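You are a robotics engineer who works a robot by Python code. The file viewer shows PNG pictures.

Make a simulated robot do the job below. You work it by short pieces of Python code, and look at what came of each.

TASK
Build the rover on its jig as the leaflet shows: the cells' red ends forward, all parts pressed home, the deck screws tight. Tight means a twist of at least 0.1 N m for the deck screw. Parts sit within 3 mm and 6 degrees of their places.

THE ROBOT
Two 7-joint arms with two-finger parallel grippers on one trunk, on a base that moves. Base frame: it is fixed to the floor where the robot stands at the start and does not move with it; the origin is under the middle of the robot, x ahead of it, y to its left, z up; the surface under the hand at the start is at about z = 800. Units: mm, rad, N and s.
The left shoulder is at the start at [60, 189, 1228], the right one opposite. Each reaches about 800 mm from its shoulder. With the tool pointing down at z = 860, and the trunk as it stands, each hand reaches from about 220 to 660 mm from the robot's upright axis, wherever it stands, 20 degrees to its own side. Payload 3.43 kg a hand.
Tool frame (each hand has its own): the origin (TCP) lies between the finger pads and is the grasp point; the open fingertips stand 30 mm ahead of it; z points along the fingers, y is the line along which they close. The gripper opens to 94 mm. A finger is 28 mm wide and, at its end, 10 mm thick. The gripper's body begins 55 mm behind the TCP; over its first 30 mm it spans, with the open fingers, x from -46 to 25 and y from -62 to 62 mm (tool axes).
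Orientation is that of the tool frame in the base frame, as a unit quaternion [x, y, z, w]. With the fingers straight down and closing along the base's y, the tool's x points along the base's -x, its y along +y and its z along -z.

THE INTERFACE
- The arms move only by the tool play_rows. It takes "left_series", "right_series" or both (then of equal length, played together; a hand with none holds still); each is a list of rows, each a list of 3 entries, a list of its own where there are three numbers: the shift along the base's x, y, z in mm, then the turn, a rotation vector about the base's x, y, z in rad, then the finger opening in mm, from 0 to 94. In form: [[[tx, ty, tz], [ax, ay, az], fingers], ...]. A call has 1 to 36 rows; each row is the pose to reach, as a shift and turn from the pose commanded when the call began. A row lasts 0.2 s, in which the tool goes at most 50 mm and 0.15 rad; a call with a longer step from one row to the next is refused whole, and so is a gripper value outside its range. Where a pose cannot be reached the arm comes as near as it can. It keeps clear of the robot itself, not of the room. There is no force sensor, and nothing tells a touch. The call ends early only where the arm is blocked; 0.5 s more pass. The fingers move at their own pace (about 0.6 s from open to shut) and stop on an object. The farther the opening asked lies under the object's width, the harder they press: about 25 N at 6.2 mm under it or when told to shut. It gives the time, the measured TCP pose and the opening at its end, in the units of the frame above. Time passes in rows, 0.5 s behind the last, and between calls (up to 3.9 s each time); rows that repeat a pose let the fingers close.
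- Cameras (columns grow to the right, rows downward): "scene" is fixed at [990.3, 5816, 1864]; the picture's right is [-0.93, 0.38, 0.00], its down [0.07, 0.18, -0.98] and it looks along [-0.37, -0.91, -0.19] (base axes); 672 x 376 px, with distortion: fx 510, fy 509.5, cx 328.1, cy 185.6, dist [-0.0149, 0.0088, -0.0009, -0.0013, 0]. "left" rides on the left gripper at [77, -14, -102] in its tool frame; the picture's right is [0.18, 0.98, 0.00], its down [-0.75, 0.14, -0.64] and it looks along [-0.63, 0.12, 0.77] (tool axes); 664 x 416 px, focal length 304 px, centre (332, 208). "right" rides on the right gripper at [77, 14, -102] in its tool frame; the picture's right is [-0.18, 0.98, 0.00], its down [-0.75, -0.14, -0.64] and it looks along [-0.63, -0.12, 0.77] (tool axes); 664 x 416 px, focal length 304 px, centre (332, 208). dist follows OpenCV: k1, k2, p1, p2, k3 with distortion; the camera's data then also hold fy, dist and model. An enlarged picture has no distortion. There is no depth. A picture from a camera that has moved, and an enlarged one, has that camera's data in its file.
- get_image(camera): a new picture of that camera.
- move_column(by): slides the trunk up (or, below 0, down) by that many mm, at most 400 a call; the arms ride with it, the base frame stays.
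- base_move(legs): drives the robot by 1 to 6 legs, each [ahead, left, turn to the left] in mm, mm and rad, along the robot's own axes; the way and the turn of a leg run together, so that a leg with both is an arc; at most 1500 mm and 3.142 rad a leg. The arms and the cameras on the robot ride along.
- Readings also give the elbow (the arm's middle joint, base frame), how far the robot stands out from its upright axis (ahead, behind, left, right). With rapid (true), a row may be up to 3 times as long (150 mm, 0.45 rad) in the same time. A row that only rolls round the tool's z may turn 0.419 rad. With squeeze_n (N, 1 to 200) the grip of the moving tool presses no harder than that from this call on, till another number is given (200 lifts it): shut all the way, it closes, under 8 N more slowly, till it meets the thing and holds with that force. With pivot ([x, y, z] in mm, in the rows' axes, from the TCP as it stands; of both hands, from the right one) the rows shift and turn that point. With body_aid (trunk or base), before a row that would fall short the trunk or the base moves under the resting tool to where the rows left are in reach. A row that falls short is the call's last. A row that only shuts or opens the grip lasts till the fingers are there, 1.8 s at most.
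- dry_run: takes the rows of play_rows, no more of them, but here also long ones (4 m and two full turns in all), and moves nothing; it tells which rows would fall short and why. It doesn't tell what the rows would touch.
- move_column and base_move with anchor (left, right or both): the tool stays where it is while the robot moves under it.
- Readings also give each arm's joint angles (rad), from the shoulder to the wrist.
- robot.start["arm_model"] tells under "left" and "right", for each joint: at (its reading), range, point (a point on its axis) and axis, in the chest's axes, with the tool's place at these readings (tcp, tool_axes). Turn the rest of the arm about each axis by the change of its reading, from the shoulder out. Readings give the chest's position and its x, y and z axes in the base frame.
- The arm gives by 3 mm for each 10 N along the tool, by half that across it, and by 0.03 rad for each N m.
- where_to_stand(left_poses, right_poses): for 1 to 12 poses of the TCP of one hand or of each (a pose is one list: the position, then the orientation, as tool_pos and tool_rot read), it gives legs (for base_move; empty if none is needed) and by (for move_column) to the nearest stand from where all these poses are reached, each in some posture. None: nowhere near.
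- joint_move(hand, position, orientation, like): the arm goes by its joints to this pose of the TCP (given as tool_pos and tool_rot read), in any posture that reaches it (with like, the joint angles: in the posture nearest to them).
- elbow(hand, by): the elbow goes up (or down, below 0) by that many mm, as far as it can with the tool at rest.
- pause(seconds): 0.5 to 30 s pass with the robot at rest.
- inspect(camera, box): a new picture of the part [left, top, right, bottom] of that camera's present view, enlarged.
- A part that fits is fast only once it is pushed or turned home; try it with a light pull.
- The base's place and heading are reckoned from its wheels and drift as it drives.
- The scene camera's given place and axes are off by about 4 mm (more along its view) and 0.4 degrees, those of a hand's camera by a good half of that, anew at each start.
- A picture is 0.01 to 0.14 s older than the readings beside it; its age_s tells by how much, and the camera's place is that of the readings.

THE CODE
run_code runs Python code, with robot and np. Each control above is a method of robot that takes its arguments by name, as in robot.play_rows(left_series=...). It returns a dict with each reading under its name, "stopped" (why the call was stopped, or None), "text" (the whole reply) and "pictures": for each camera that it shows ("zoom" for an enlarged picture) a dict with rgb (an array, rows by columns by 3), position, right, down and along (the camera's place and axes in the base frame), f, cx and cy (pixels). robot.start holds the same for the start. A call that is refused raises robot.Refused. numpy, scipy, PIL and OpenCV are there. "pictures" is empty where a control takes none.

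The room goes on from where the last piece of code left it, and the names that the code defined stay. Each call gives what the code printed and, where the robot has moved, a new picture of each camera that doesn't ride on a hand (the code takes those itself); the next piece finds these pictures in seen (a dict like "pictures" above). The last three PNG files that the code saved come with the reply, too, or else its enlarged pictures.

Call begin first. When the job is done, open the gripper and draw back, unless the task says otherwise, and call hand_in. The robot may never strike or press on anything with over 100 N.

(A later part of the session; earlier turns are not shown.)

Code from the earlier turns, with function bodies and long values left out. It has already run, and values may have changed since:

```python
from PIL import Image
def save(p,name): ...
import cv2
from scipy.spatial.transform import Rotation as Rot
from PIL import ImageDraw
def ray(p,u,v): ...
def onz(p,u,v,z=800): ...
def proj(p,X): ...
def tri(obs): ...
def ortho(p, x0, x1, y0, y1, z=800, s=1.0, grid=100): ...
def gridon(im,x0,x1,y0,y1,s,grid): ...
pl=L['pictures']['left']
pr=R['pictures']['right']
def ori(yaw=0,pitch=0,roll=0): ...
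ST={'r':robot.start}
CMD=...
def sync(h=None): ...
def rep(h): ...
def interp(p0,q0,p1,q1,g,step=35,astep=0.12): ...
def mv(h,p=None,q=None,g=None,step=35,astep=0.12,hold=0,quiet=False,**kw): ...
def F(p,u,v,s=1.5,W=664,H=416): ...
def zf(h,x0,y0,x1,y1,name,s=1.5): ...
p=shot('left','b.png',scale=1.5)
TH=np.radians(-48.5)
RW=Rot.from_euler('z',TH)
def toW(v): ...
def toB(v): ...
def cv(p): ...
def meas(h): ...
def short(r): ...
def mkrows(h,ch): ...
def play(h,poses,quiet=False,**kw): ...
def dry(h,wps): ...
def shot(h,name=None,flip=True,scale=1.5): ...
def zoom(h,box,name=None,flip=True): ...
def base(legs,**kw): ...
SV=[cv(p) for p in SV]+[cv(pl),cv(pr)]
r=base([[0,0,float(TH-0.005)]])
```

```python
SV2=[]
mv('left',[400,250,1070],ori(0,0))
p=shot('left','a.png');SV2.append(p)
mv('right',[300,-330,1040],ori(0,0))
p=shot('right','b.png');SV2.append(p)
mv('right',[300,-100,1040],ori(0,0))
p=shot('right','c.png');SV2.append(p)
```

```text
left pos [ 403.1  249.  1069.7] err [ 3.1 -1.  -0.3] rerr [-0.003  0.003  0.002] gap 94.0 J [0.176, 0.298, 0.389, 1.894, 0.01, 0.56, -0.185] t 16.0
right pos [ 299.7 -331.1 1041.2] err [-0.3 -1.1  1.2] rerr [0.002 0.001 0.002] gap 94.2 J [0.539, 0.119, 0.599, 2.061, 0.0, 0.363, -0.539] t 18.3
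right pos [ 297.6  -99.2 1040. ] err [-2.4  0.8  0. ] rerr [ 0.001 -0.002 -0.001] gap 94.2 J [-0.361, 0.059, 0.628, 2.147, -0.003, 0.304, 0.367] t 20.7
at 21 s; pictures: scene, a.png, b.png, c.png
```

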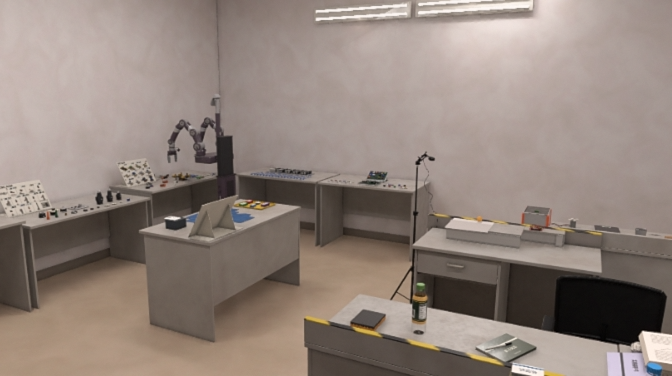

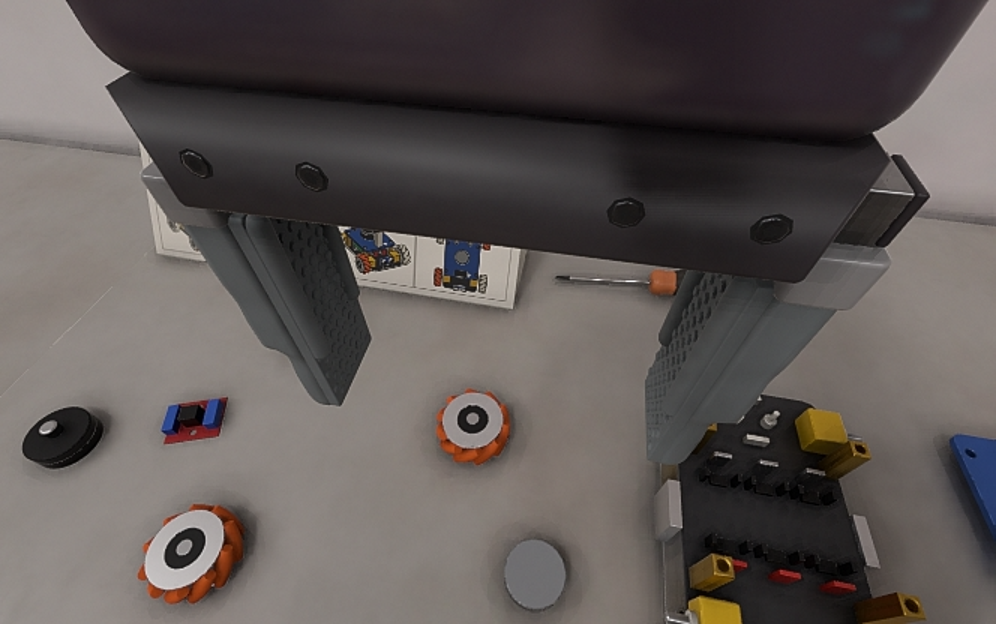

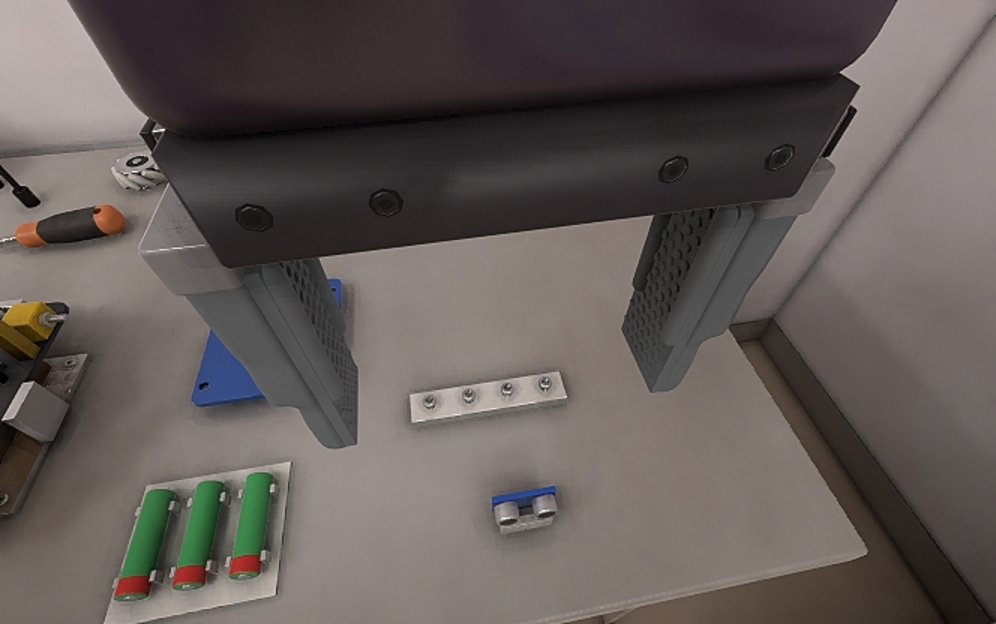

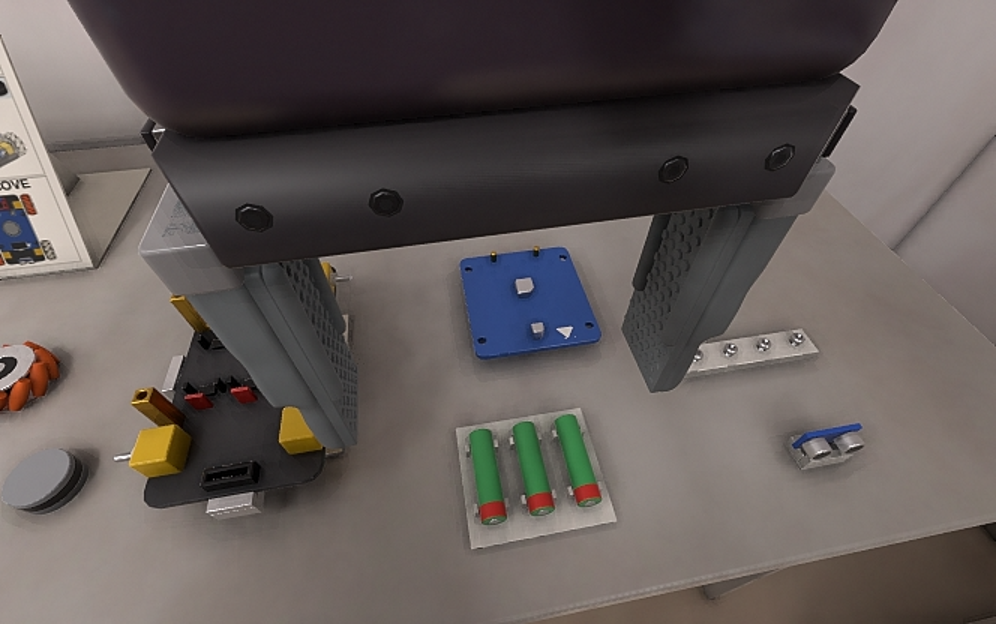

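```python
mv('right',[560,-100,1060],ori(0,10),quiet=True); SV2.append(shot('right','a.png'))
mv('right',[500,-330,1060],ori(0,10),quiet=True); SV2.append(shot('right'))
mv('left',[280,400,1060],ori(0,0),quiet=True); SV2.append(shot('left','b.png'))
mv('left',[400,500,1060],ori(0,0),quiet=True); SV2.append(shot('left'))
mv('left',[330,120,1060],ori(0,0),quiet=True); SV2.append(shot('left'))
mv('left',[520,150,1080],ori(0,10),quiet=True); SV2.append(shot('left'))
MP={'left':[(0,0),(996,0),(935,160),(935,200),(895,300),(765,410),(690,475),(640,470),(638,365),(675,280),(350,238),(378,340),(345,412),(305,408),(255,350),(140,215),(100,80),(55,0)],
    'right':[(0,0),(996,0),(905,0),(868,85),(840,185),(735,345),(680,400),(645,398),(615,330),(645,228),(335,265),(365,365),(365,455),(320,455),(260,410),(135,280),(130,120),(60,0)]}
MASK={}
for h in MP:
    m=np.ones((416,664),np.uint8)*255
    cv2.fillPoly(m,[np.array([(664-u/1.5,416-v/1.5) for u,v in MP[h]],np.int32)],0);MASK[h]=m
def mosaic(ps,x0,x1,y0,y1,z=800,s=.8):
    xs=x1-(np.arange(int((x1-x0)*s))+.5)/s; ys=y1-(np.arange(int((y1-y0)*s))+.5)/s
    X,Y=np.meshgrid(xs,ys,indexing='ij');out=np.zeros(X.shape+(3,),np.uint8);best=np.full(X.shape,1e9)
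    for p in ps:
        im=ortho(p,x0,x1,y0,y1,z,s,0);q=dict(p);q['rgb']=MASK[p['h']];m=ortho(q,x0,x1,y0,y1,z,s,0)>250
        d=np.hypot(X-p['position'][0],Y-p['position'][1]);k=m&(d<best);out[k]=im[k];best[k]=d[k]
    return gridon(out,x0,x1,y0,y1,s,100)
Image.fromarray(mosaic(SV2,180,950,-650,800,805,1.0)).save('c.png')
```

```text
at 33 s; pictures: scene, a.png, b.png, c.png
```

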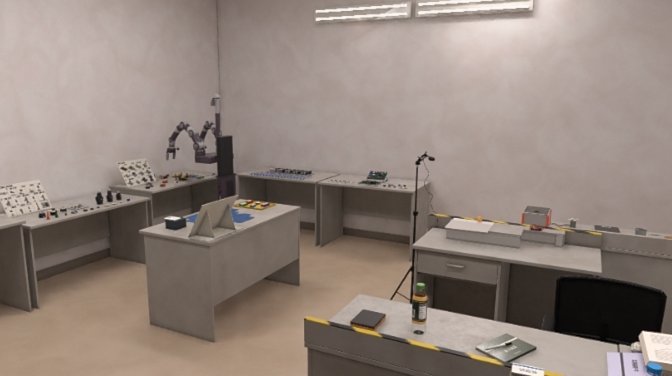

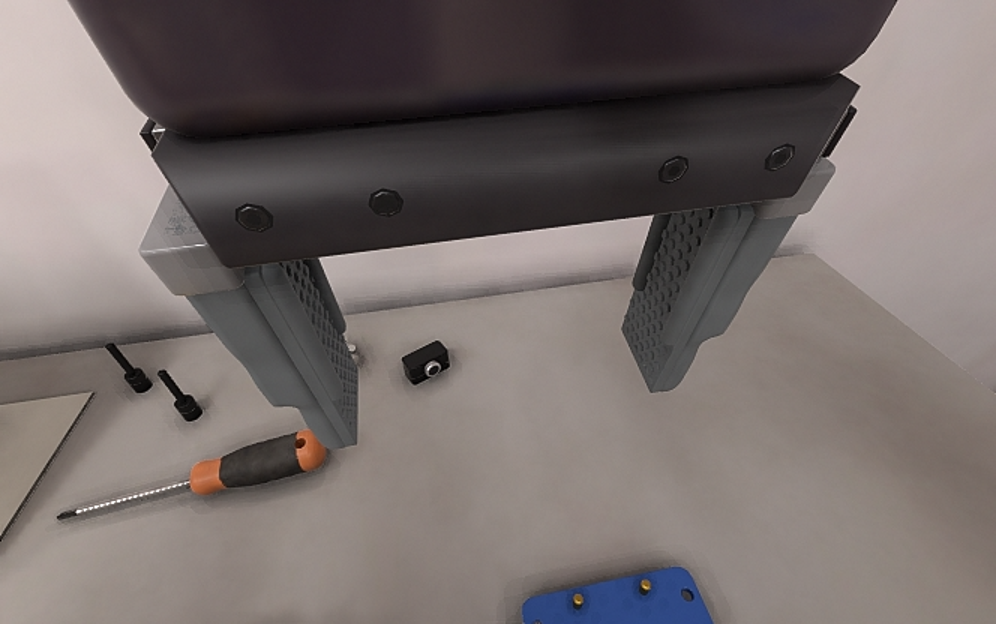

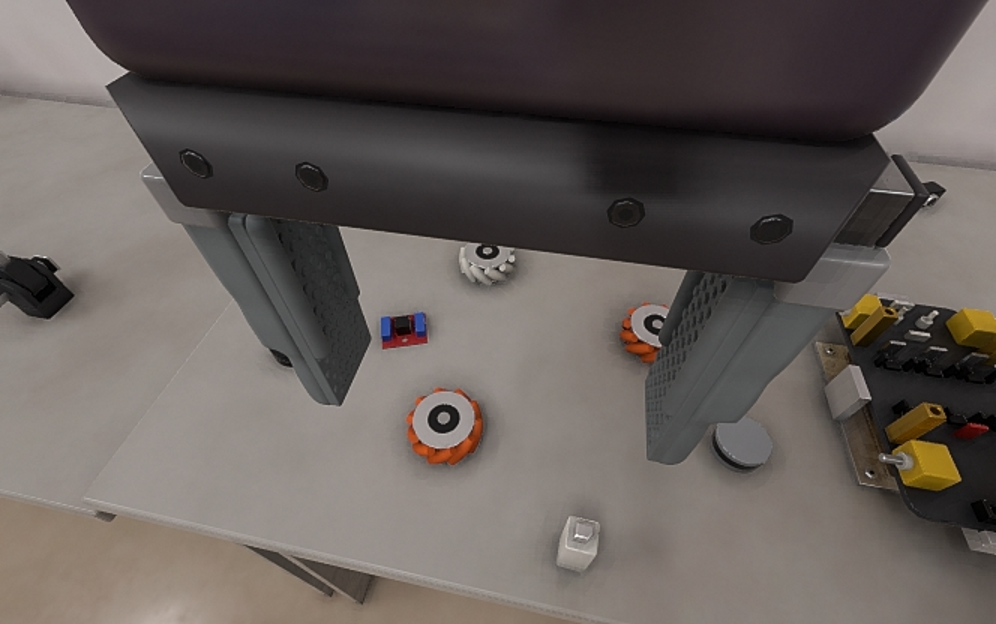

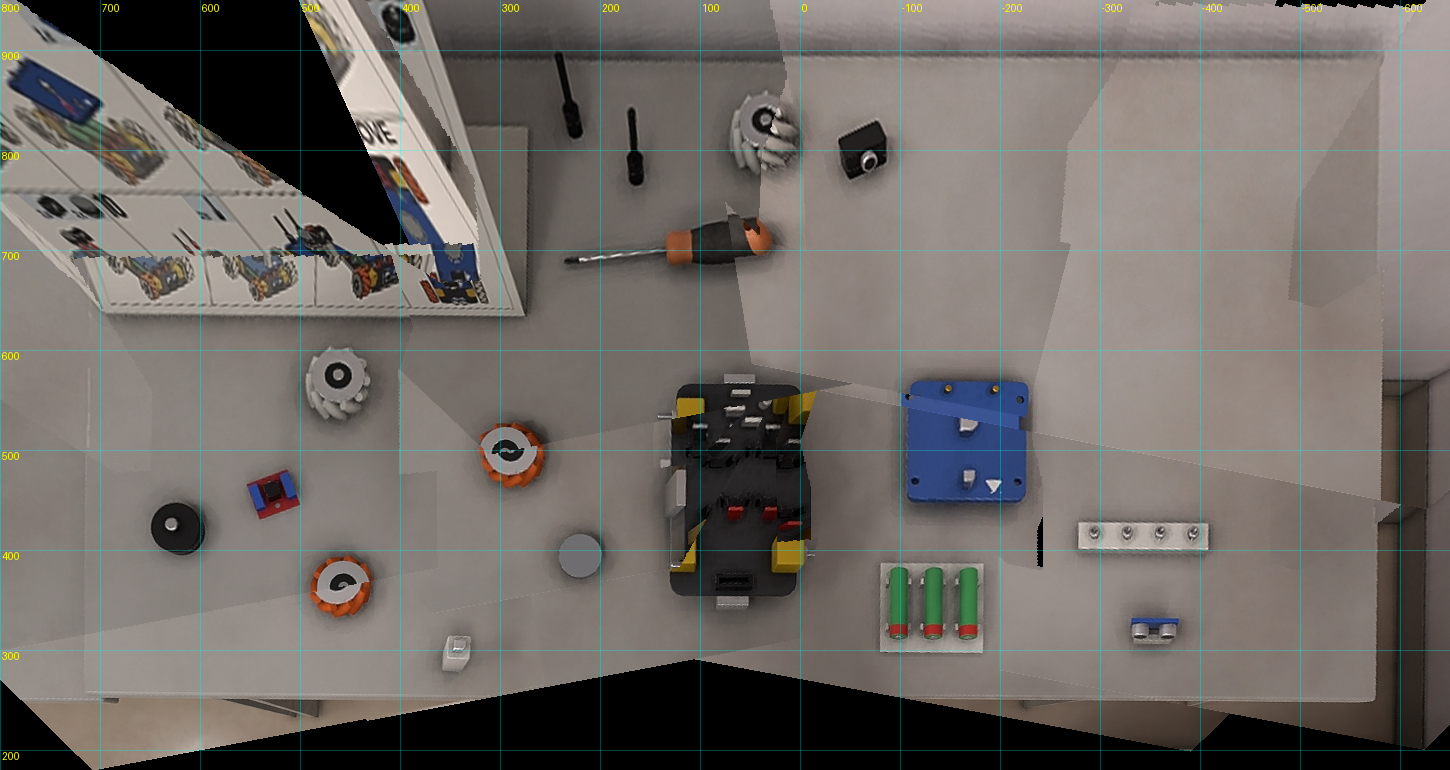

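```python
def zat(h,X,w,name=None,asp=416/664):
    # zoom on world point X with a half width of w mm
    p=shot(h);uv=proj(p,X);d=(np.array(X)-p['position'])@p['along'];r=w*p['f']/d
    r=min(r,332);b=np.array([uv[0]-r,uv[1]-r*asp,uv[0]+r,uv[1]+r*asp])
    for i,M in((0,664),(1,416)):
        if b[i]<0: b[[i,i+2]]-=b[i]
        if b[i+2]>M: b[[i,i+2]]-=b[i+2]-M
    return zoom(h,b,name)
mv('left',[400,66,1000],ori(0,0))
p=shot('left','a.png')
zat('left',[500,66,840],80,'b.png');zat('left',[400,66,840],80,'c.png')
```

```text
left pos [ 401.2   64.4 1000. ] err [ 1.2 -1.6  0. ] rerr [0.    0.    0.002] gap 94.0 J [-0.351, 0.457, 0.497, 1.768, 0.0, 0.419, 0.351] t 35.1
at 35 s; pictures: scene, a.png, b.png, c.png
```

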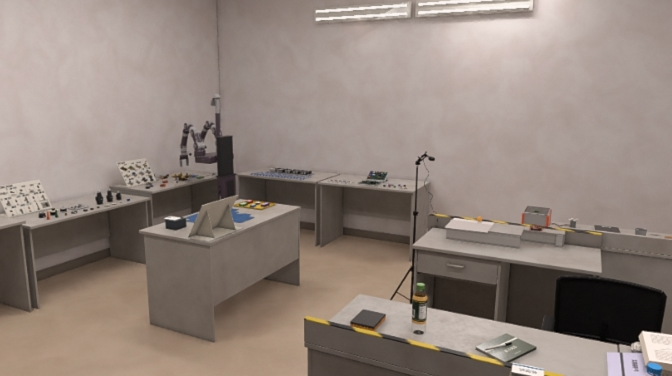

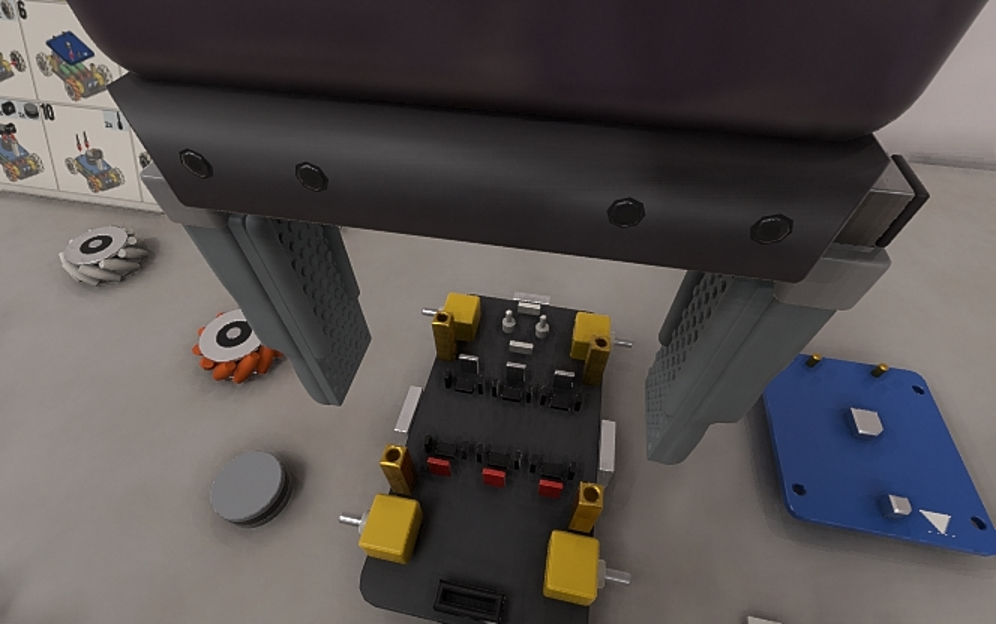

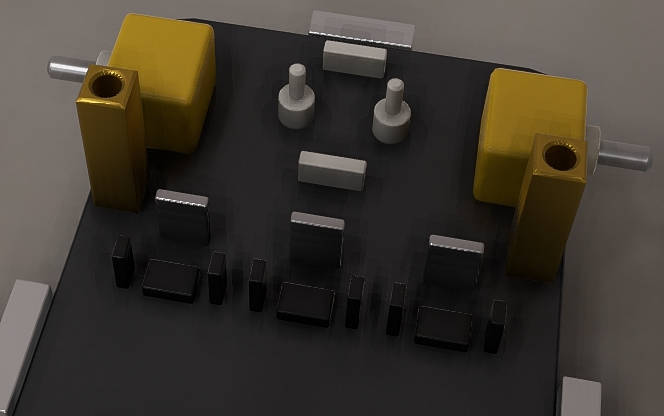

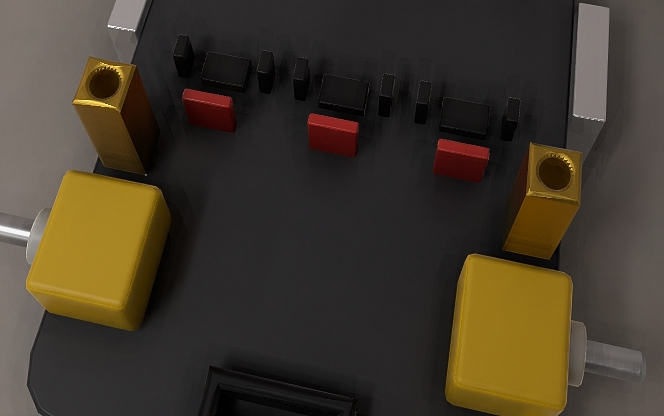

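```python
from scipy import ndimage as ndi
def blob(p,X,w,kind,s=8,dbg=None):
    x0,x1,y0,y1=X[0]-w,X[0]+w,X[1]-w,X[1]+w
    im=ortho(p,x0,x1,y0,y1,X[2],s,0);f=cv2.GaussianBlur(im.astype(np.float32),(0,0),1.0)
    if kind=='ring':
        g=f.mean(2);lo,hi=np.percentile(g,8),np.percentile(g,80);m=g<(lo+hi)/2
    else:
        g=f[...,0];lo,hi=np.percentile(g,30),np.percentile(g,97);m=g>(lo+hi)/2
    lab,n=ndi.label(m);best=None
    for i in range(1,n+1):
        k=ndi.binary_fill_holes(lab==i);a=k.sum()/s/s
        if a<40 or k[0].any() or k[-1].any() or k[:,0].any() or k[:,-1].any():continue
        c=np.array(ndi.center_of_mass(k));d=np.linalg.norm(c-w*s)
        if best is None or d<best[0]:best=(d,c,a)
    if dbg is not None: dbg.append(cv2.resize(im,(160,160)))
    if best is None:return None
    c=best[1];return np.array([x1-(c[0]+.5)/s,y1-(c[1]+.5)/s,X[2]]),best[2]
def visible(p,X,r=15):
    for d in([0,0,0],[r,0,0],[-r,0,0],[0,r,0],[0,-r,0]):
        u,v=proj(p,np.array(X)+d)
        if not(3<u<661 and 3<v<413) or MASK[p['h']][int(v),int(u)]==0:return False
    return True
T={'ring':np.array([490.,288,824]),'tri':np.array([463.,-193,805])}
CAL={'left':[],'right':[]};dbg=[]
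def calview(h):
    p=shot(h)
    for k,X in T.items():
        if visible(p,X):
            z=zat(h,X,45);b=blob(z,X,24 if k=='ring' else 16,k,dbg=dbg)
            if b: CAL[h].append((k,{a:z[a] for a in z if a!='rgb'},proj(z,b[0])));print(k,b[0].round(2),round(b[1]))
mv('right',[350,-400,1060],ori(0,0),quiet=True)
for P,o in [([470,290,1000],(0,0,0)),([480,290,930],(0,0,0)),([490,290,950],(45,0,0)),([490,290,950],(90,0,0)),([490,290,960],(-45,0,0)),([490,290,960],(-90,0,0))]:
    if mv('left',P,ori(*o),quiet=True): calview('left')
Image.fromarray(np.hstack(dbg)).save('a.png')
```

```text
ring [492.67 285.87 824.  ] 542
ring [494.32 285.08 824.  ] 543
ring [494.32 283.51 824.  ] 546
ring [496.49 282.87 824.  ] 555
ring [494.5  287.89 824.  ] 547
ring [496.78 287.89 824.  ] 545
at 50 s; pictures: scene, a.png
```

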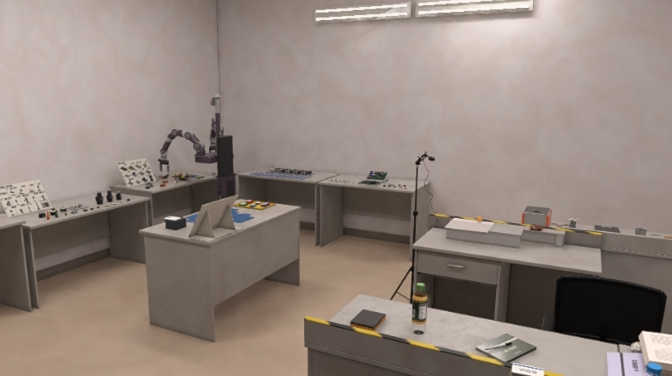

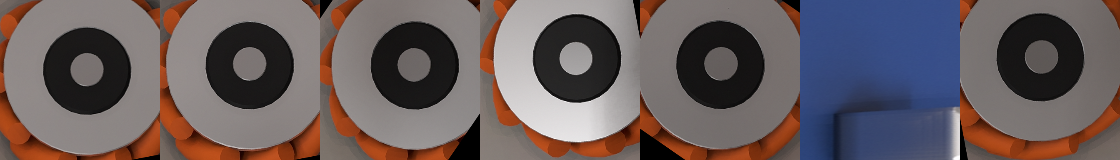

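```python
def blob(p,X,w,kind,s=8,dbg=None,amin=20):
    x0,x1,y0,y1=X[0]-w,X[0]+w,X[1]-w,X[1]+w
    im=ortho(p,x0,x1,y0,y1,X[2],s,0);f=cv2.GaussianBlur(im.astype(np.float32),(0,0),1.0)
    if kind=='ring':
        g=f.mean(2);c=g[int((w-9)*s):int((w+9)*s),int((w-9)*s):int((w+9)*s)];lo,hi=np.percentile(c,25),np.percentile(c,90);m=g>(lo+hi)/2
    else:
        g=f[...,0];lo,hi=np.percentile(g,30),np.percentile(g,97);m=g>(lo+hi)/2
    lab,n=ndi.label(m);best=None
    for i in range(1,n+1):
        k=ndi.binary_fill_holes(lab==i);a=k.sum()/s/s
        if a<amin or k[0].any() or k[-1].any() or k[:,0].any() or k[:,-1].any():continue
        c=np.array(ndi.center_of_mass(k));d=np.linalg.norm(c-w*s)
        if best is None or d<best[0]:best=(d,c,a)
    if dbg is not None: dbg.append(cv2.resize(im,(100,100)))
    if best is None:return None
    c=best[1];return np.array([x1-(c[0]+.5)/s,y1-(c[1]+.5)/s,X[2]]),best[2]
def calview(h,keys):
    p=shot(h)
    for k in keys:
        X=T[k]
        if visible(p,X):
            z=zat(h,X,40);b=blob(z,X,16,k[:4] if k.startswith('ring') else k,dbg=dbg)
            if b: CAL[h].append((k,{a:z[a] for a in z if a!='rgb'},proj(z,b[0])));print(k,b[0].round(2),round(b[1]))
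T['ring']=np.array([495.,285.5,826]);CAL={'left':[],'right':[]};dbg=[]
for P,o in [([490,290,960],(-90,0,0)),([490,290,950],(-45,0,0)),([495,285,900],(0,0,0)),([470,290,1000],(0,0,0)),([420,290,1000],(0,0,0)),([530,290,980],(0,0,0)),([540,230,980],(0,0,0)),([540,340,980],(0,0,0)),([440,290,930],(0,30,0)),([490,290,950],(45,0,0)),([490,290,950],(90,0,0)),([490,240,930],(90,25,0)),([480,290,930],(0,0,0))]:
    if mv('left',P,ori(*o),quiet=True): calview('left',['ring'])
Image.fromarray(np.hstack(dbg)).save('a.png')
from scipy.optimize import least_squares
def corr(p,c):
    q=dict(p);Rc=np.array([p['right'],p['down'],p['along']]).T
    q['position']=p['position']+Rc@c[:3];R2=Rc@Rot.from_rotvec(c[3:6]/1000).as_matrix()
    q['right'],q['down'],q['along']=R2.T
    return q
def fitcal(h,prior=True):
    ks=sorted({k for k,_,_ in CAL[h]})
    def res(x):
        r=[]
        for k,p,uv in CAL[h]:
            X=x[6+3*ks.index(k):][:3];q=corr(p,x[:6]);d=(X-q['position'])@q['along'];r+=list((proj(q,X)-uv)*d/p['f'])
        return np.r_[r,x[:3]/3*.3,x[3:6]/5*.3]
    s=least_squares(res,np.r_[np.zeros(6),np.concatenate([T[k] for k in ks])]);print(h,ks,s.x.round(2));print(s.fun[:-6].reshape(-1,2).T.round(2),'rms',s.fun[:-6].std());return s.x
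x=fitcal('left')
```

```text
ring [496.72 288.24 826.  ] 78
ring [493.64 288.33 826.  ] 77
ring [493.82 285.05 826.  ] 78
ring [492.74 285.34 826.  ] 76
ring [493.55 286.32 826.  ] 78
ring [492.44 286.4  826.  ] 76
ring [493.47 286.09 826.  ] 76
ring [493.4  286.14 826.  ] 77
STOPPED None ["left hand out of reach, approached as far as the arm can: row 5 (row 5: the arm can't take that pose from this posture; short by 6.0 mm and 0.087 rad)"]
left pos [467.3 290.1 941. ] err [-22.7   0.1  -9. ] rerr [ 0.096 -0.243 -0.37 ] gap 94.0 J [0.25, 0.822, 0.098, 1.969, 1.983, 0.016, -1.817] t 63.7
ring [496.09 281.25 826.  ] 74
ring [496.64 280.71 826.  ] 73
STOPPED None ['left hand out of reach, approached as far as the arm can: row 13 (row 13: joint 5 at its end (1 is at the shoulder); short by 4.0 mm and 0.122 rad)']
left pos [477.4 279.4 927.9] err [ -2.6 -10.6  -2.1] rerr [ 0.043 -0.148  0.218] gap 94.0 J [0.201, 1.162, -0.22, 1.95, 2.847, -0.099, -2.833] t 73.2
left ['ring'] [  0.21   3.19   1.82  -0.41  -2.84  -7.09 496.62 285.2  827.65]
[[ 0.46  0.13  0.34  0.43 -0.6  -0.55  0.35 -0.56 -0.23  0.22]
 [-0.38  0.87 -0.48  0.34 -0.5   0.38 -0.39 -0.65  0.36  0.47]] rms 0.4630025797517971
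at 73 s; pictures: scene, a.png
```

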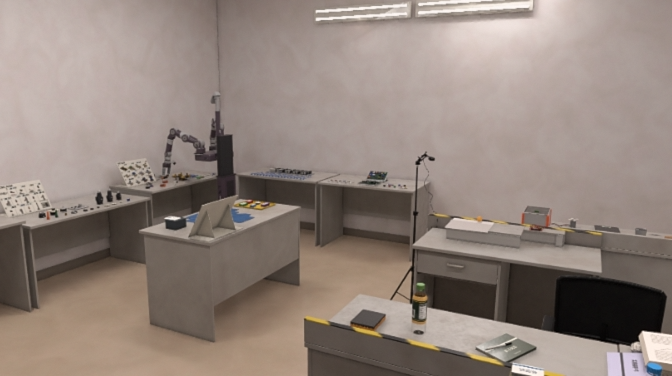

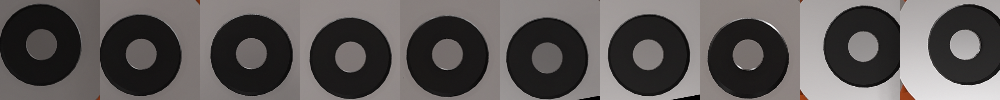

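```python
AM=robot.start['arm_model']
def fk(h,J,allpts=False):
    m=AM[h];R=np.eye(3);t=np.zeros(3);pts=[]
    for i in range(7):
        a=np.array(m['axis'][i]);a/=np.linalg.norm(a);c=np.array(m['point'][i]);pts.append(R@c+t)
        Ri=Rot.from_rotvec(a*(J[i]-m['at'][i])).as_matrix();t=t+R@(c-Ri@c);R=R@Ri
    P=R@np.array(m['tcp'])+t;Q=R@np.array(m['tool_axes']).T
    r=ST['r'];C=np.array(r['chest axes']).T;c0=np.array(r['chest position'])
    return C,c0,P,Q,pts
r=ST['r'];C,c0,P,Q,pts=fk('left',r['left_joint angles']);print(r['chest axes'],C@P+c0,C.T@P+c0,r['left_tool_pos'])
def jm(h,p,q,like=None):
    kw={'like':[float(a) for a in like]} if like is not None else {}
    r=robot.joint_move(hand=h,position=[float(a) for a in toB(p)],orientation=[float(a) for a in (RW*q).as_quat()],**kw);ST['r']=r
    CMD[h][0]=np.array(p,float);CMD[h][1]=q;print(r['stopped'],short(r));rep(h)
mv('left',CMD['left'][0]+[-20,0,110])
jm('left',[420,290,1050],ori(0,0),[0.25,0.35,0.39,1.85,0,0.55,-0.25])
```

```text
[[0.663, -0.7486, -0.0017], [0.7486, 0.663, 0.0003], [0.0009, -0.0015, 1.0]] [ 526.149 -171.689  929.486] [106.895 539.946 930.218] [525.6, -172.4, 927.9]
STOPPED None ['left hand out of reach, approached as far as the arm can: row 1 (row 1: joint 5 at its end (1 is at the shoulder); short by 6.0 mm and 0.0 rad)']
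left pos [473.7 278.6 951.2] err [ 16.3  -0.9 -86.7] rerr [ 0.002 -0.003  0.   ] gap 94.0 J [0.201, 1.094, -0.218, 2.0, 2.868, -0.113, -2.855] t 74.0
None []
left pos [ 418.9  289.2 1047.9] err [-1.1 -0.8 -2.1] rerr [-0.002 -0.001 -0.   ] gap 94.0 J [0.276, 0.74, -0.246, 2.154, 0.005, 0.494, -0.281] t 77.5
at 77 s; pictures: scene
```

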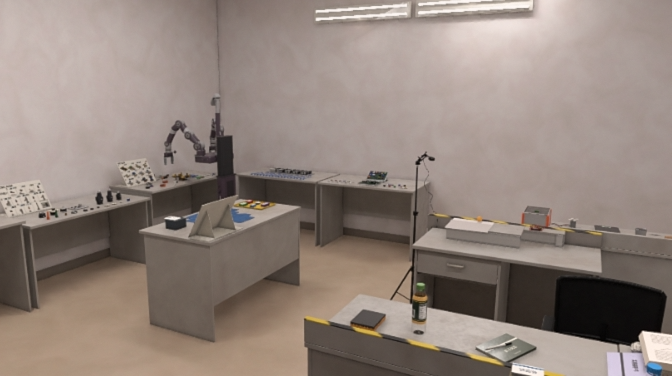

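```python
def col(by,**kw):
    r=robot.move_column(by=by,**kw);ST['r']=r;sync();print(r['stopped'],short(r),r['chest position'],r['trunk travel left (down, up)']);return r
col(-110)
rep('left');rep('right')
dbg=[]
for P,o in [([480,290,930],(0,0,0)),([497,285,890],(0,0,0)),([490,285,900],(60,0,0)),([490,285,900],(120,0,0)),([490,290,940],(30,0,0)),([490,290,900],(-60,0,0)),([490,290,900],(-120,0,0)),([490,290,940],(-30,0,0)),([450,290,930],(0,20,0)),([400,250,960],(0,0,0)),([400,340,960],(0,0,0))]:
    if mv('left',P,ori(*o),quiet=True): calview('left',['ring'])
    else: break
rep('left')
x=fitcal('left')
```

```text
None [] [0.8, -1.7, 1125.0] [-698.0, 292.0]
left pos [419.3 290.3 940.3] err [0. 0. 0.] rerr [0. 0. 0.] gap 94.0 J [0.276, 0.738, -0.25, 2.152, 0.005, 0.499, -0.283] t 79.4
right pos [ 349.  -398.1  949.5] err [0. 0. 0.] rerr [0. 0. 0.] gap 94.2 J [0.632, 0.204, 0.632, 1.707, 0.007, 0.592, -0.635] t 79.4
ring [492.86 285.61 826.  ] 77
ring [493.82 286.46 826.  ] 79
ring [495.75 282.95 826.  ] 77
ring [496.96 281.69 826.  ] 74
ring [494.04 284.37 826.  ] 77
ring [496.64 287.78 826.  ] 78
ring [498.65 287.93 826.  ] 80
ring [493.69 286.68 826.  ] 77
ring [492.93 286.59 826.  ] 78
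ring [493.26 285.71 826.  ] 77
left pos [403.4 340.1 958.1] err [ 3.4  0.1 -1.9] rerr [-0.001  0.002 -0.   ] gap 94.0 J [0.419, 0.665, -0.178, 2.107, 0.003, 0.546, -0.422] t 101.5
left ['ring'] [ -1.06   1.57   1.93  -5.23   0.36  -2.32 496.68 285.23 827.12]
[[ 0.62  0.34  0.78  0.34 -0.61 -0.62  0.31 -0.33 -0.16  0.39  0.02 -0.62  0.94 -0.98  0.06 -0.5   0.2   0.76 -0.9  -0.06]
 [-0.33  1.05 -0.01  0.32 -0.57  0.45 -0.49 -0.63  0.52  0.48  0.6  -0.18 -0.37 -0.   -0.61 -0.79  0.36  0.17 -0.07  0.11]] rms 0.5236236329414201
at 101 s; pictures: scene, 177_zoom.png, 181_zoom.png, 185_zoom.png
```

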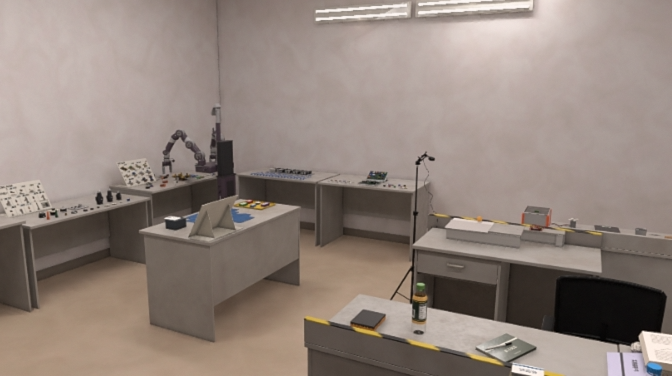

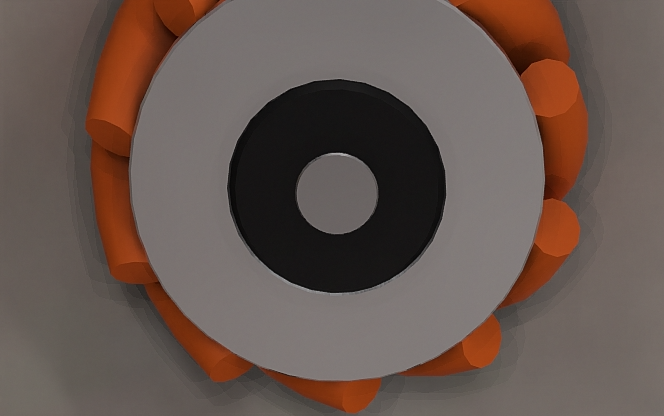

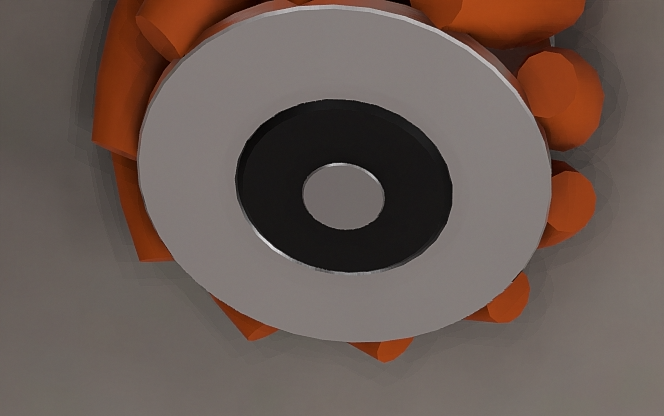

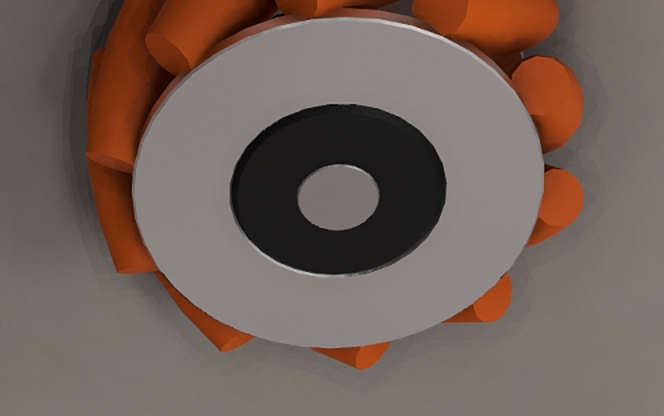

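```python
dbg=[]
T['tri']=np.array([463.,-193,804])
for P,o in [([420,-300,950],(0,0,0)),([400,-193,950],(0,0,0)),([463,-193,880],(0,0,0)),([463,-193,885],(60,0,0)),([463,-193,885],(120,0,0)),([455,-193,930],(90,0,0)),([460,-193,930],(30,0,0)),([510,-193,940],(0,0,0)),([463,-193,885],(-60,0,0)),([463,-193,885],(-120,0,0)),([463,-193,930],(-90,0,0)),([463,-193,930],(-30,0,0)),([500,-130,950],(0,0,0)),([500,-260,950],(0,0,0)),([420,-193,920],(0,20,0)),([380,-150,950],(0,0,0)),([380,-230,950],(0,0,0)),([440,-193,900],(0,0,0))]:
    if mv('right',P,ori(*o),quiet=True): calview('right',['tri'])
    else: break
rep('right')
Image.fromarray(np.hstack(dbg)).save('a.png')
xr=fitcal('right')
```

```text
tri [ 462.2  -190.28  804.  ] 112
tri [ 460.56 -191.63  804.  ] 118
tri [ 459.07 -187.19  804.  ] 113
tri [ 456.73 -195.15  804.  ] 114
tri [ 467.95 -192.01  804.  ] 119
tri [ 463.34 -193.28  804.  ] 112
tri [ 464.05 -188.45  804.  ] 113
tri [ 463.25 -190.78  804.  ] 117
right pos [ 438.  -193.5  899.5] err [-2.  -0.5 -0.5] rerr [-0.002  0.004 -0.   ] gap 94.2 J [0.01, 0.445, 0.555, 1.658, -0.005, 0.483, -0.005] t 131.6
right ['tri'] [   1.08   -2.79   -2.72   -7.69   -4.14    1.08  451.98 -189.6   820.77]
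[[-0.48  0.15  0.21  0.33  0.53 -0.15  0.21 -0.78]
 [ 0.41  0.2   0.2   0.07 -0.12  0.49 -0.4  -0.87]] rms 0.4160538994224603
at 132 s; pictures: scene, a.png
```

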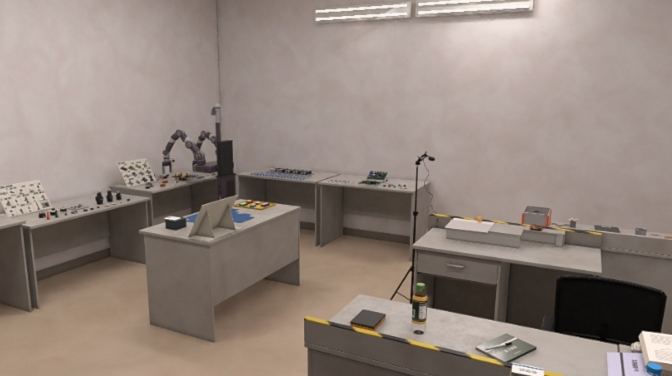

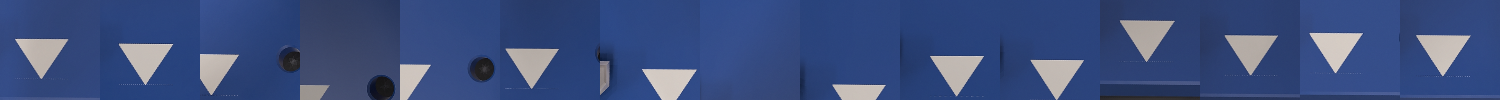

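```python
dbg=[]
T['tri']=np.array([452.,-189.6,820.8]);CAL['right']=[]
for P,o in [([452,-190,895],(0,0,0)),([452,-190,895],(60,0,0)),([452,-190,895],(120,0,0)),([452,-190,940],(90,0,0)),([452,-190,930],(30,0,0)),([500,-193,950],(0,0,0)),([452,-190,895],(-60,0,0)),([452,-190,895],(-120,0,0)),([452,-190,940],(-90,0,0)),([452,-190,940],(-30,0,0)),([480,-130,960],(0,0,0)),([480,-260,960],(0,0,0)),([420,-193,930],(0,20,0)),([380,-160,960],(0,0,0)),([380,-220,960],(0,0,0)),([430,-190,900],(0,0,0))]:
    if mv('right',P,ori(*o),quiet=True): calview('right',['tri'])
    else: break
rep('right')
Image.fromarray(np.hstack(dbg)).save('a.png')
xr=fitcal('right')
```

```text
tri [ 452.73 -190.04  820.8 ] 97
tri [ 454.26 -187.46  820.8 ] 97
tri [ 452.65 -185.69  820.8 ] 96
tri [ 453.21 -186.08  820.8 ] 98
tri [ 454.4  -187.64  820.8 ] 97
tri [ 451.15 -190.33  820.8 ] 98
tri [ 449.72 -188.67  820.8 ] 96
tri [ 450.78 -189.27  820.8 ] 98
tri [ 452.24 -191.48  820.8 ] 97
tri [ 453.33 -189.72  820.8 ] 99
tri [ 453.82 -189.77  820.8 ] 98
tri [ 453.13 -189.23  820.8 ] 98
tri [ 452.8  -190.41  820.8 ] 97
tri [ 453.06 -190.58  820.8 ] 98
right pos [ 429.9 -189.8  899.5] err [-0.1  0.2 -0.5] rerr [-0.003  0.003 -0.   ] gap 94.2 J [0.002, 0.496, 0.463, 1.758, -0.007, 0.431, 0.005] t 158.6
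right ['tri'] [   1.62   -1.35   -2.57   -0.72   -0.21   -2.22  451.78 -188.07  820.5 ]
[[ 0.29  0.03  0.16 -0.35 -0.95 -0.1  -0.26 -0.61  0.9   0.43 -0.09 -0.49  0.36  0.71]
 [ 0.57 -0.17 -0.08 -0.24 -0.64 -0.02  0.1   0.64 -0.55  0.2  -0.01 -0.06  0.24  0.01]] rms 0.42776074180351253
at 159 s; pictures: scene, a.png
```

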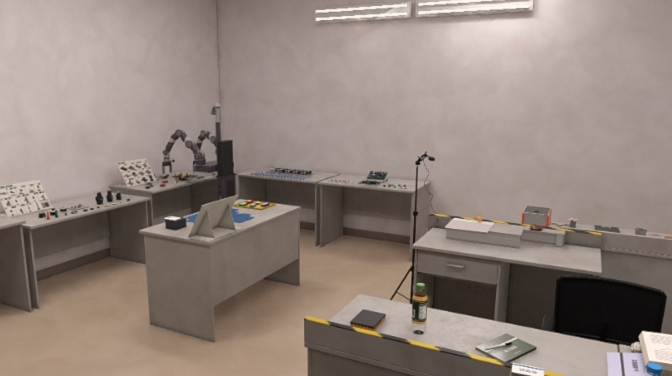

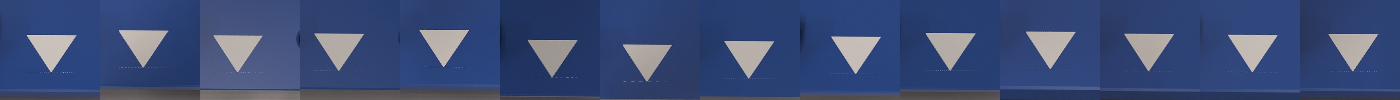

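```python
CC={'left':x[:6].copy(),'right':xr[:6].copy()}
_shot,_zoom=shot,zoom
def shot(h,name=None,flip=True,scale=1.5):
    p=_shot(h,name,flip,scale);q=corr(p,CC[h]);q['raw']={k:p[k] for k in('position','right','down','along')};q['gap']=ST['r'][h+'_finger_gap'];return q
def zoom(h,box,name=None,flip=True):
    p=_zoom(h,box,name,flip)
    if h=='scene':return p
    q=corr(p,CC[h]);q['raw']={k:p[k] for k in('position','right','down','along')};q['gap']=ST['r'][h+'_finger_gap'];return q
def tl(h,v):
    p,q=meas(h);return p+q.apply(v)
def intool(p):
    P,Q=p['tool'];q=dict(p);q['position']=Q.inv().apply(p['position']-P)
    for k in('right','down','along'):q[k]=Q.inv().apply(p[k])
    return q
def draw(p,name,lines=(),pts=(),scale=1.5,flip=True,gain=1.0,gamma=1.0):
    im=p['rgb'][::-1,::-1] if flip else p['rgb']
    if gain!=1 or gamma!=1: im=(255*np.clip(im/255*gain,0,1)**gamma).astype(np.uint8)
    I=Image.fromarray(np.ascontiguousarray(im));W,H=I.size
    I=I.resize((int(W*scale),int(H*scale)),Image.BICUBIC);d=ImageDraw.Draw(I)
    def f(X):
        uv=proj(p,X);return (np.array([W,H])-uv if flip else uv)*scale
    cols=['lime','cyan','magenta','yellow','red']
    for i,l in enumerate(lines):
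        c=cols[0]
        if isinstance(l,tuple): l,c=l
        d.line([tuple(a) for a in f(np.array(l,float))],fill=c,width=1)
    for X in pts:
        u,v=f(np.array(X,float));d.line([(u-5,v),(u+5,v)],fill='cyan');d.line([(u,v-5),(u,v+5)],fill='cyan')
    if name: I.save(name)
    return I
def grip(h,g,n=1,**kw):
    p,q,_=CMD[h];return play(h,[(p,q,g)]*n,**kw)
mv('right',[350,-270,920],ori(0,0),quiet=True)
def fingl(g):
    L=[]
    for s in(1,-1):
        L.append([[14,s*g/2,0],[14,s*g/2,30],[-14,s*g/2,30],[-14,s*g/2,0],[14,s*g/2,0]])
        L.append(([[14,s*g/2,30],[14,s*(g/2+10),30],[14,s*(g/2+10),0]],'yellow'))
    return L
FP=[]
for g,n in((60,'a.png'),(24,'b.png'),(0,'c.png')):
    grip('right',g);z=zat('right',tl('right',[5,0,10]),max(g/2+20,45));FP.append(z);draw(intool(z),n,fingl(z['gap']),gamma=.7)
print(intool(z)['position'])
```

```text
right pos [ 349.8 -272.9  918.5] err [-0.2 -2.9 -1.5] rerr [0.    0.    0.002] gap 60.0 J [0.284, 0.278, 0.532, 2.012, 0.005, 0.319, -0.29] t 160.4
right pos [ 350.2 -272.7  918. ] err [ 0.2 -2.7 -2. ] rerr [0.001 0.003 0.002] gap 23.9 J [0.286, 0.279, 0.534, 2.011, 0.003, 0.319, -0.29] t 161.0
right pos [ 348.9 -272.4  919.4] err [-1.1 -2.4 -0.6] rerr [-0.002  0.004  0.002] gap 0.2 J [0.283, 0.278, 0.534, 2.012, 0.002, 0.319, -0.284] t 161.6
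[  77.049   16.682 -102.366]
at 162 s; pictures: scene, a.png, b.png, c.png
```

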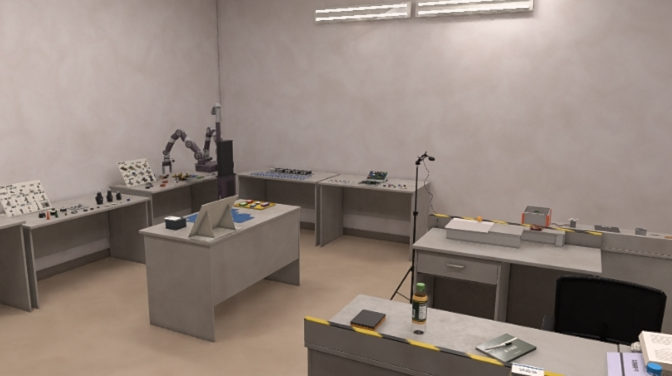

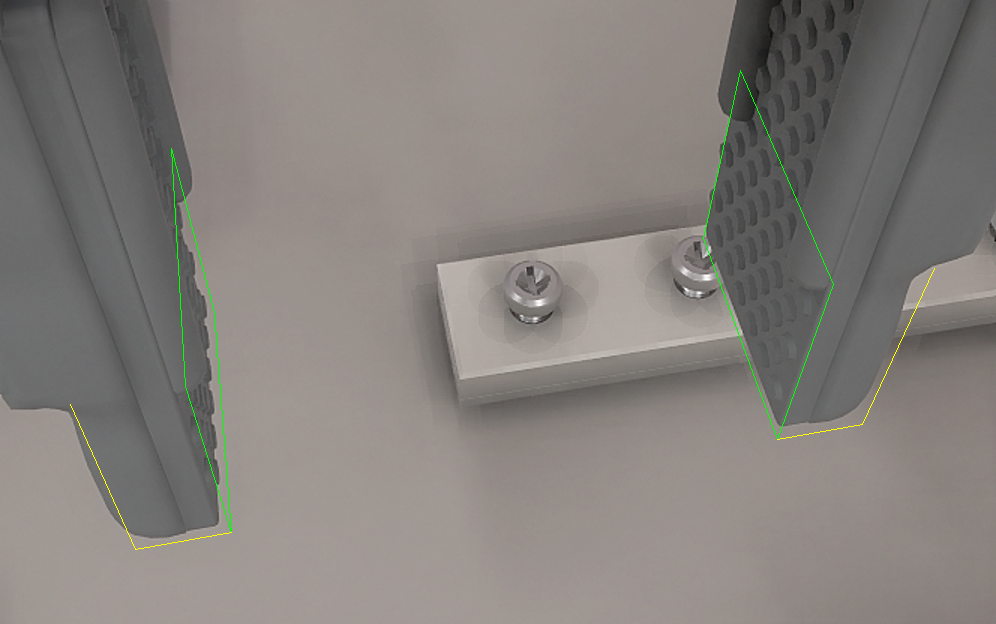

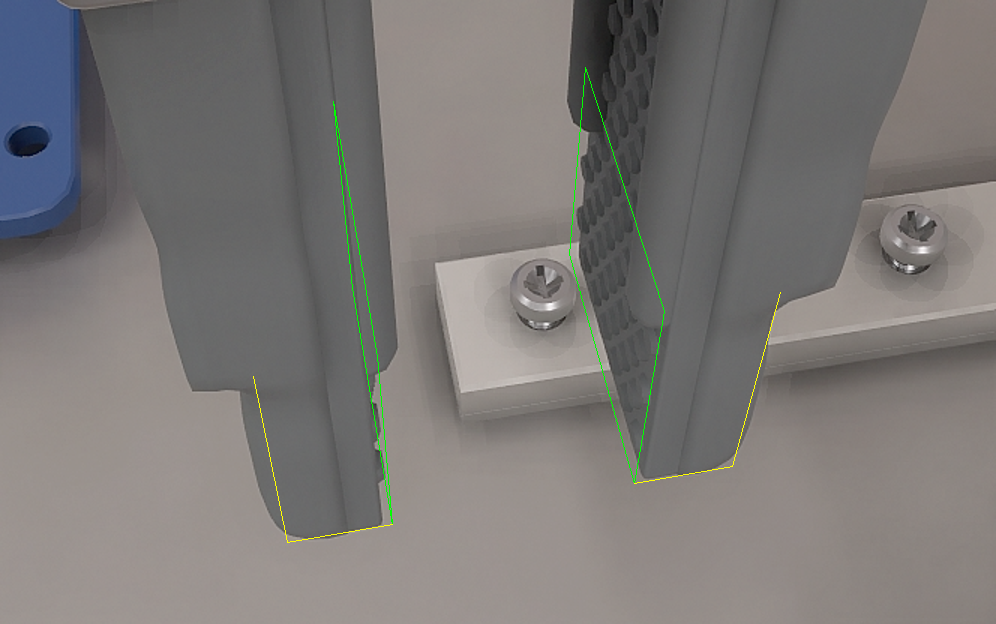

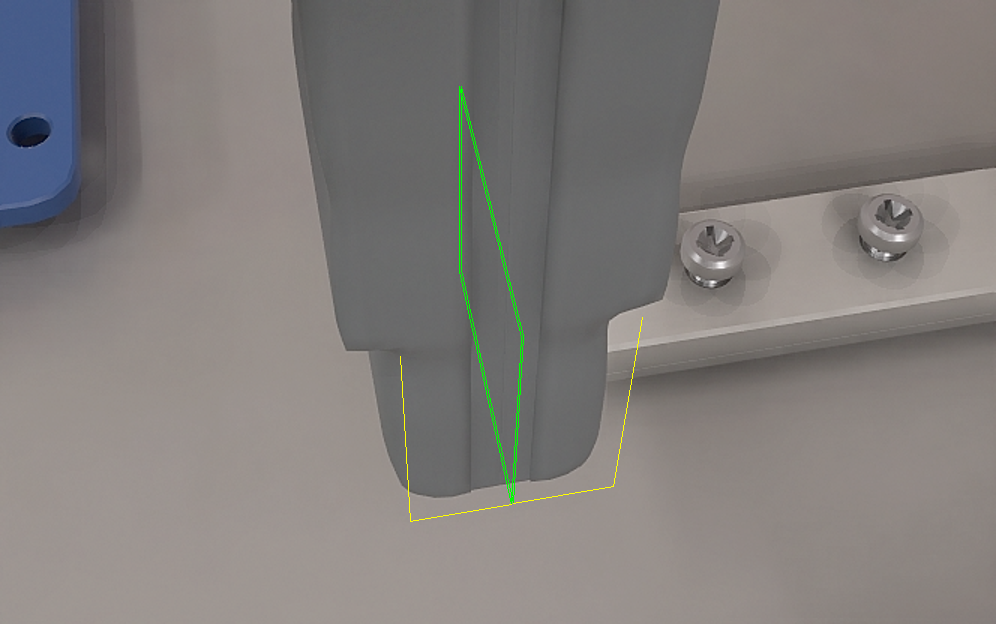

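```python
NOM={}
for h in('left','right'):
    A=[intool(p) for _,p,_ in CAL[h]]
    d={k:np.median([a[k] for a in A],0) for k in('position','right','down','along')}
    M=Rot.from_matrix(np.array([d['right'],d['down'],d['along']]).T);NOM[h]=(d['position'],M);print(h,d)
NOM['left']=(np.array([77,-14,-102.]),NOM['left'][1]) if 0 else NOM['left']
def toolof(p):
    raw=p.get('raw',p);Rc=Rot.from_matrix(np.array([raw['right'],raw['down'],raw['along']]).T);c,M=NOM[p['h']]
    Q=Rc*M.inv();return raw['position']-Q.apply(c),Q
def intool(p):
    P,Q=toolof(p);q=dict(p);q['position']=Q.inv().apply(p['position']-P)
    for k in('right','down','along'):q[k]=Q.inv().apply(p[k])
    return q
mv('right',[430,-130,960],ori(90,0),g=24)
mv('left',[430,130,990],ori(-90,40))
p=shot('left','a.png')
z=zat('left',tl('right',[0,0,0]),70)
Pr,Qr=meas('right')
draw(z,'b.png',[ (Pr+Qr.apply(np.array(l[0] if isinstance(l,tuple) else l,float)),'lime') for l in fingl(24)],gamma=.7)
```

```text
left {'position': array([  77.067,  -13.535, -102.235]), 'right': array([0.184, 0.983, 0.   ]), 'down': array([-0.754,  0.141, -0.642]), 'along': array([-0.631,  0.118,  0.767])}
right {'position': array([  76.714,   14.368, -102.843]), 'right': array([-0.184,  0.983,  0.   ]), 'down': array([-0.754, -0.141, -0.642]), 'along': array([-0.631, -0.119,  0.767])}
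right pos [ 430.9 -130.8  960.8] err [ 0.9 -0.8  0.8] rerr [-0.002  0.001  0.001] gap 23.7 J [-0.157, 0.375, 0.396, 1.78, -0.003, 0.59, -1.412] t 164.9
left pos [430.4 128.8 990. ] err [ 0.4 -1.2  0. ] rerr [ 0.002 -0.004  0.002] gap 94.0 J [0.192, 0.648, -0.031, 2.032, 0.934, 0.899, -2.515] t 168.4
at 168 s; pictures: scene, a.png, b.png
```

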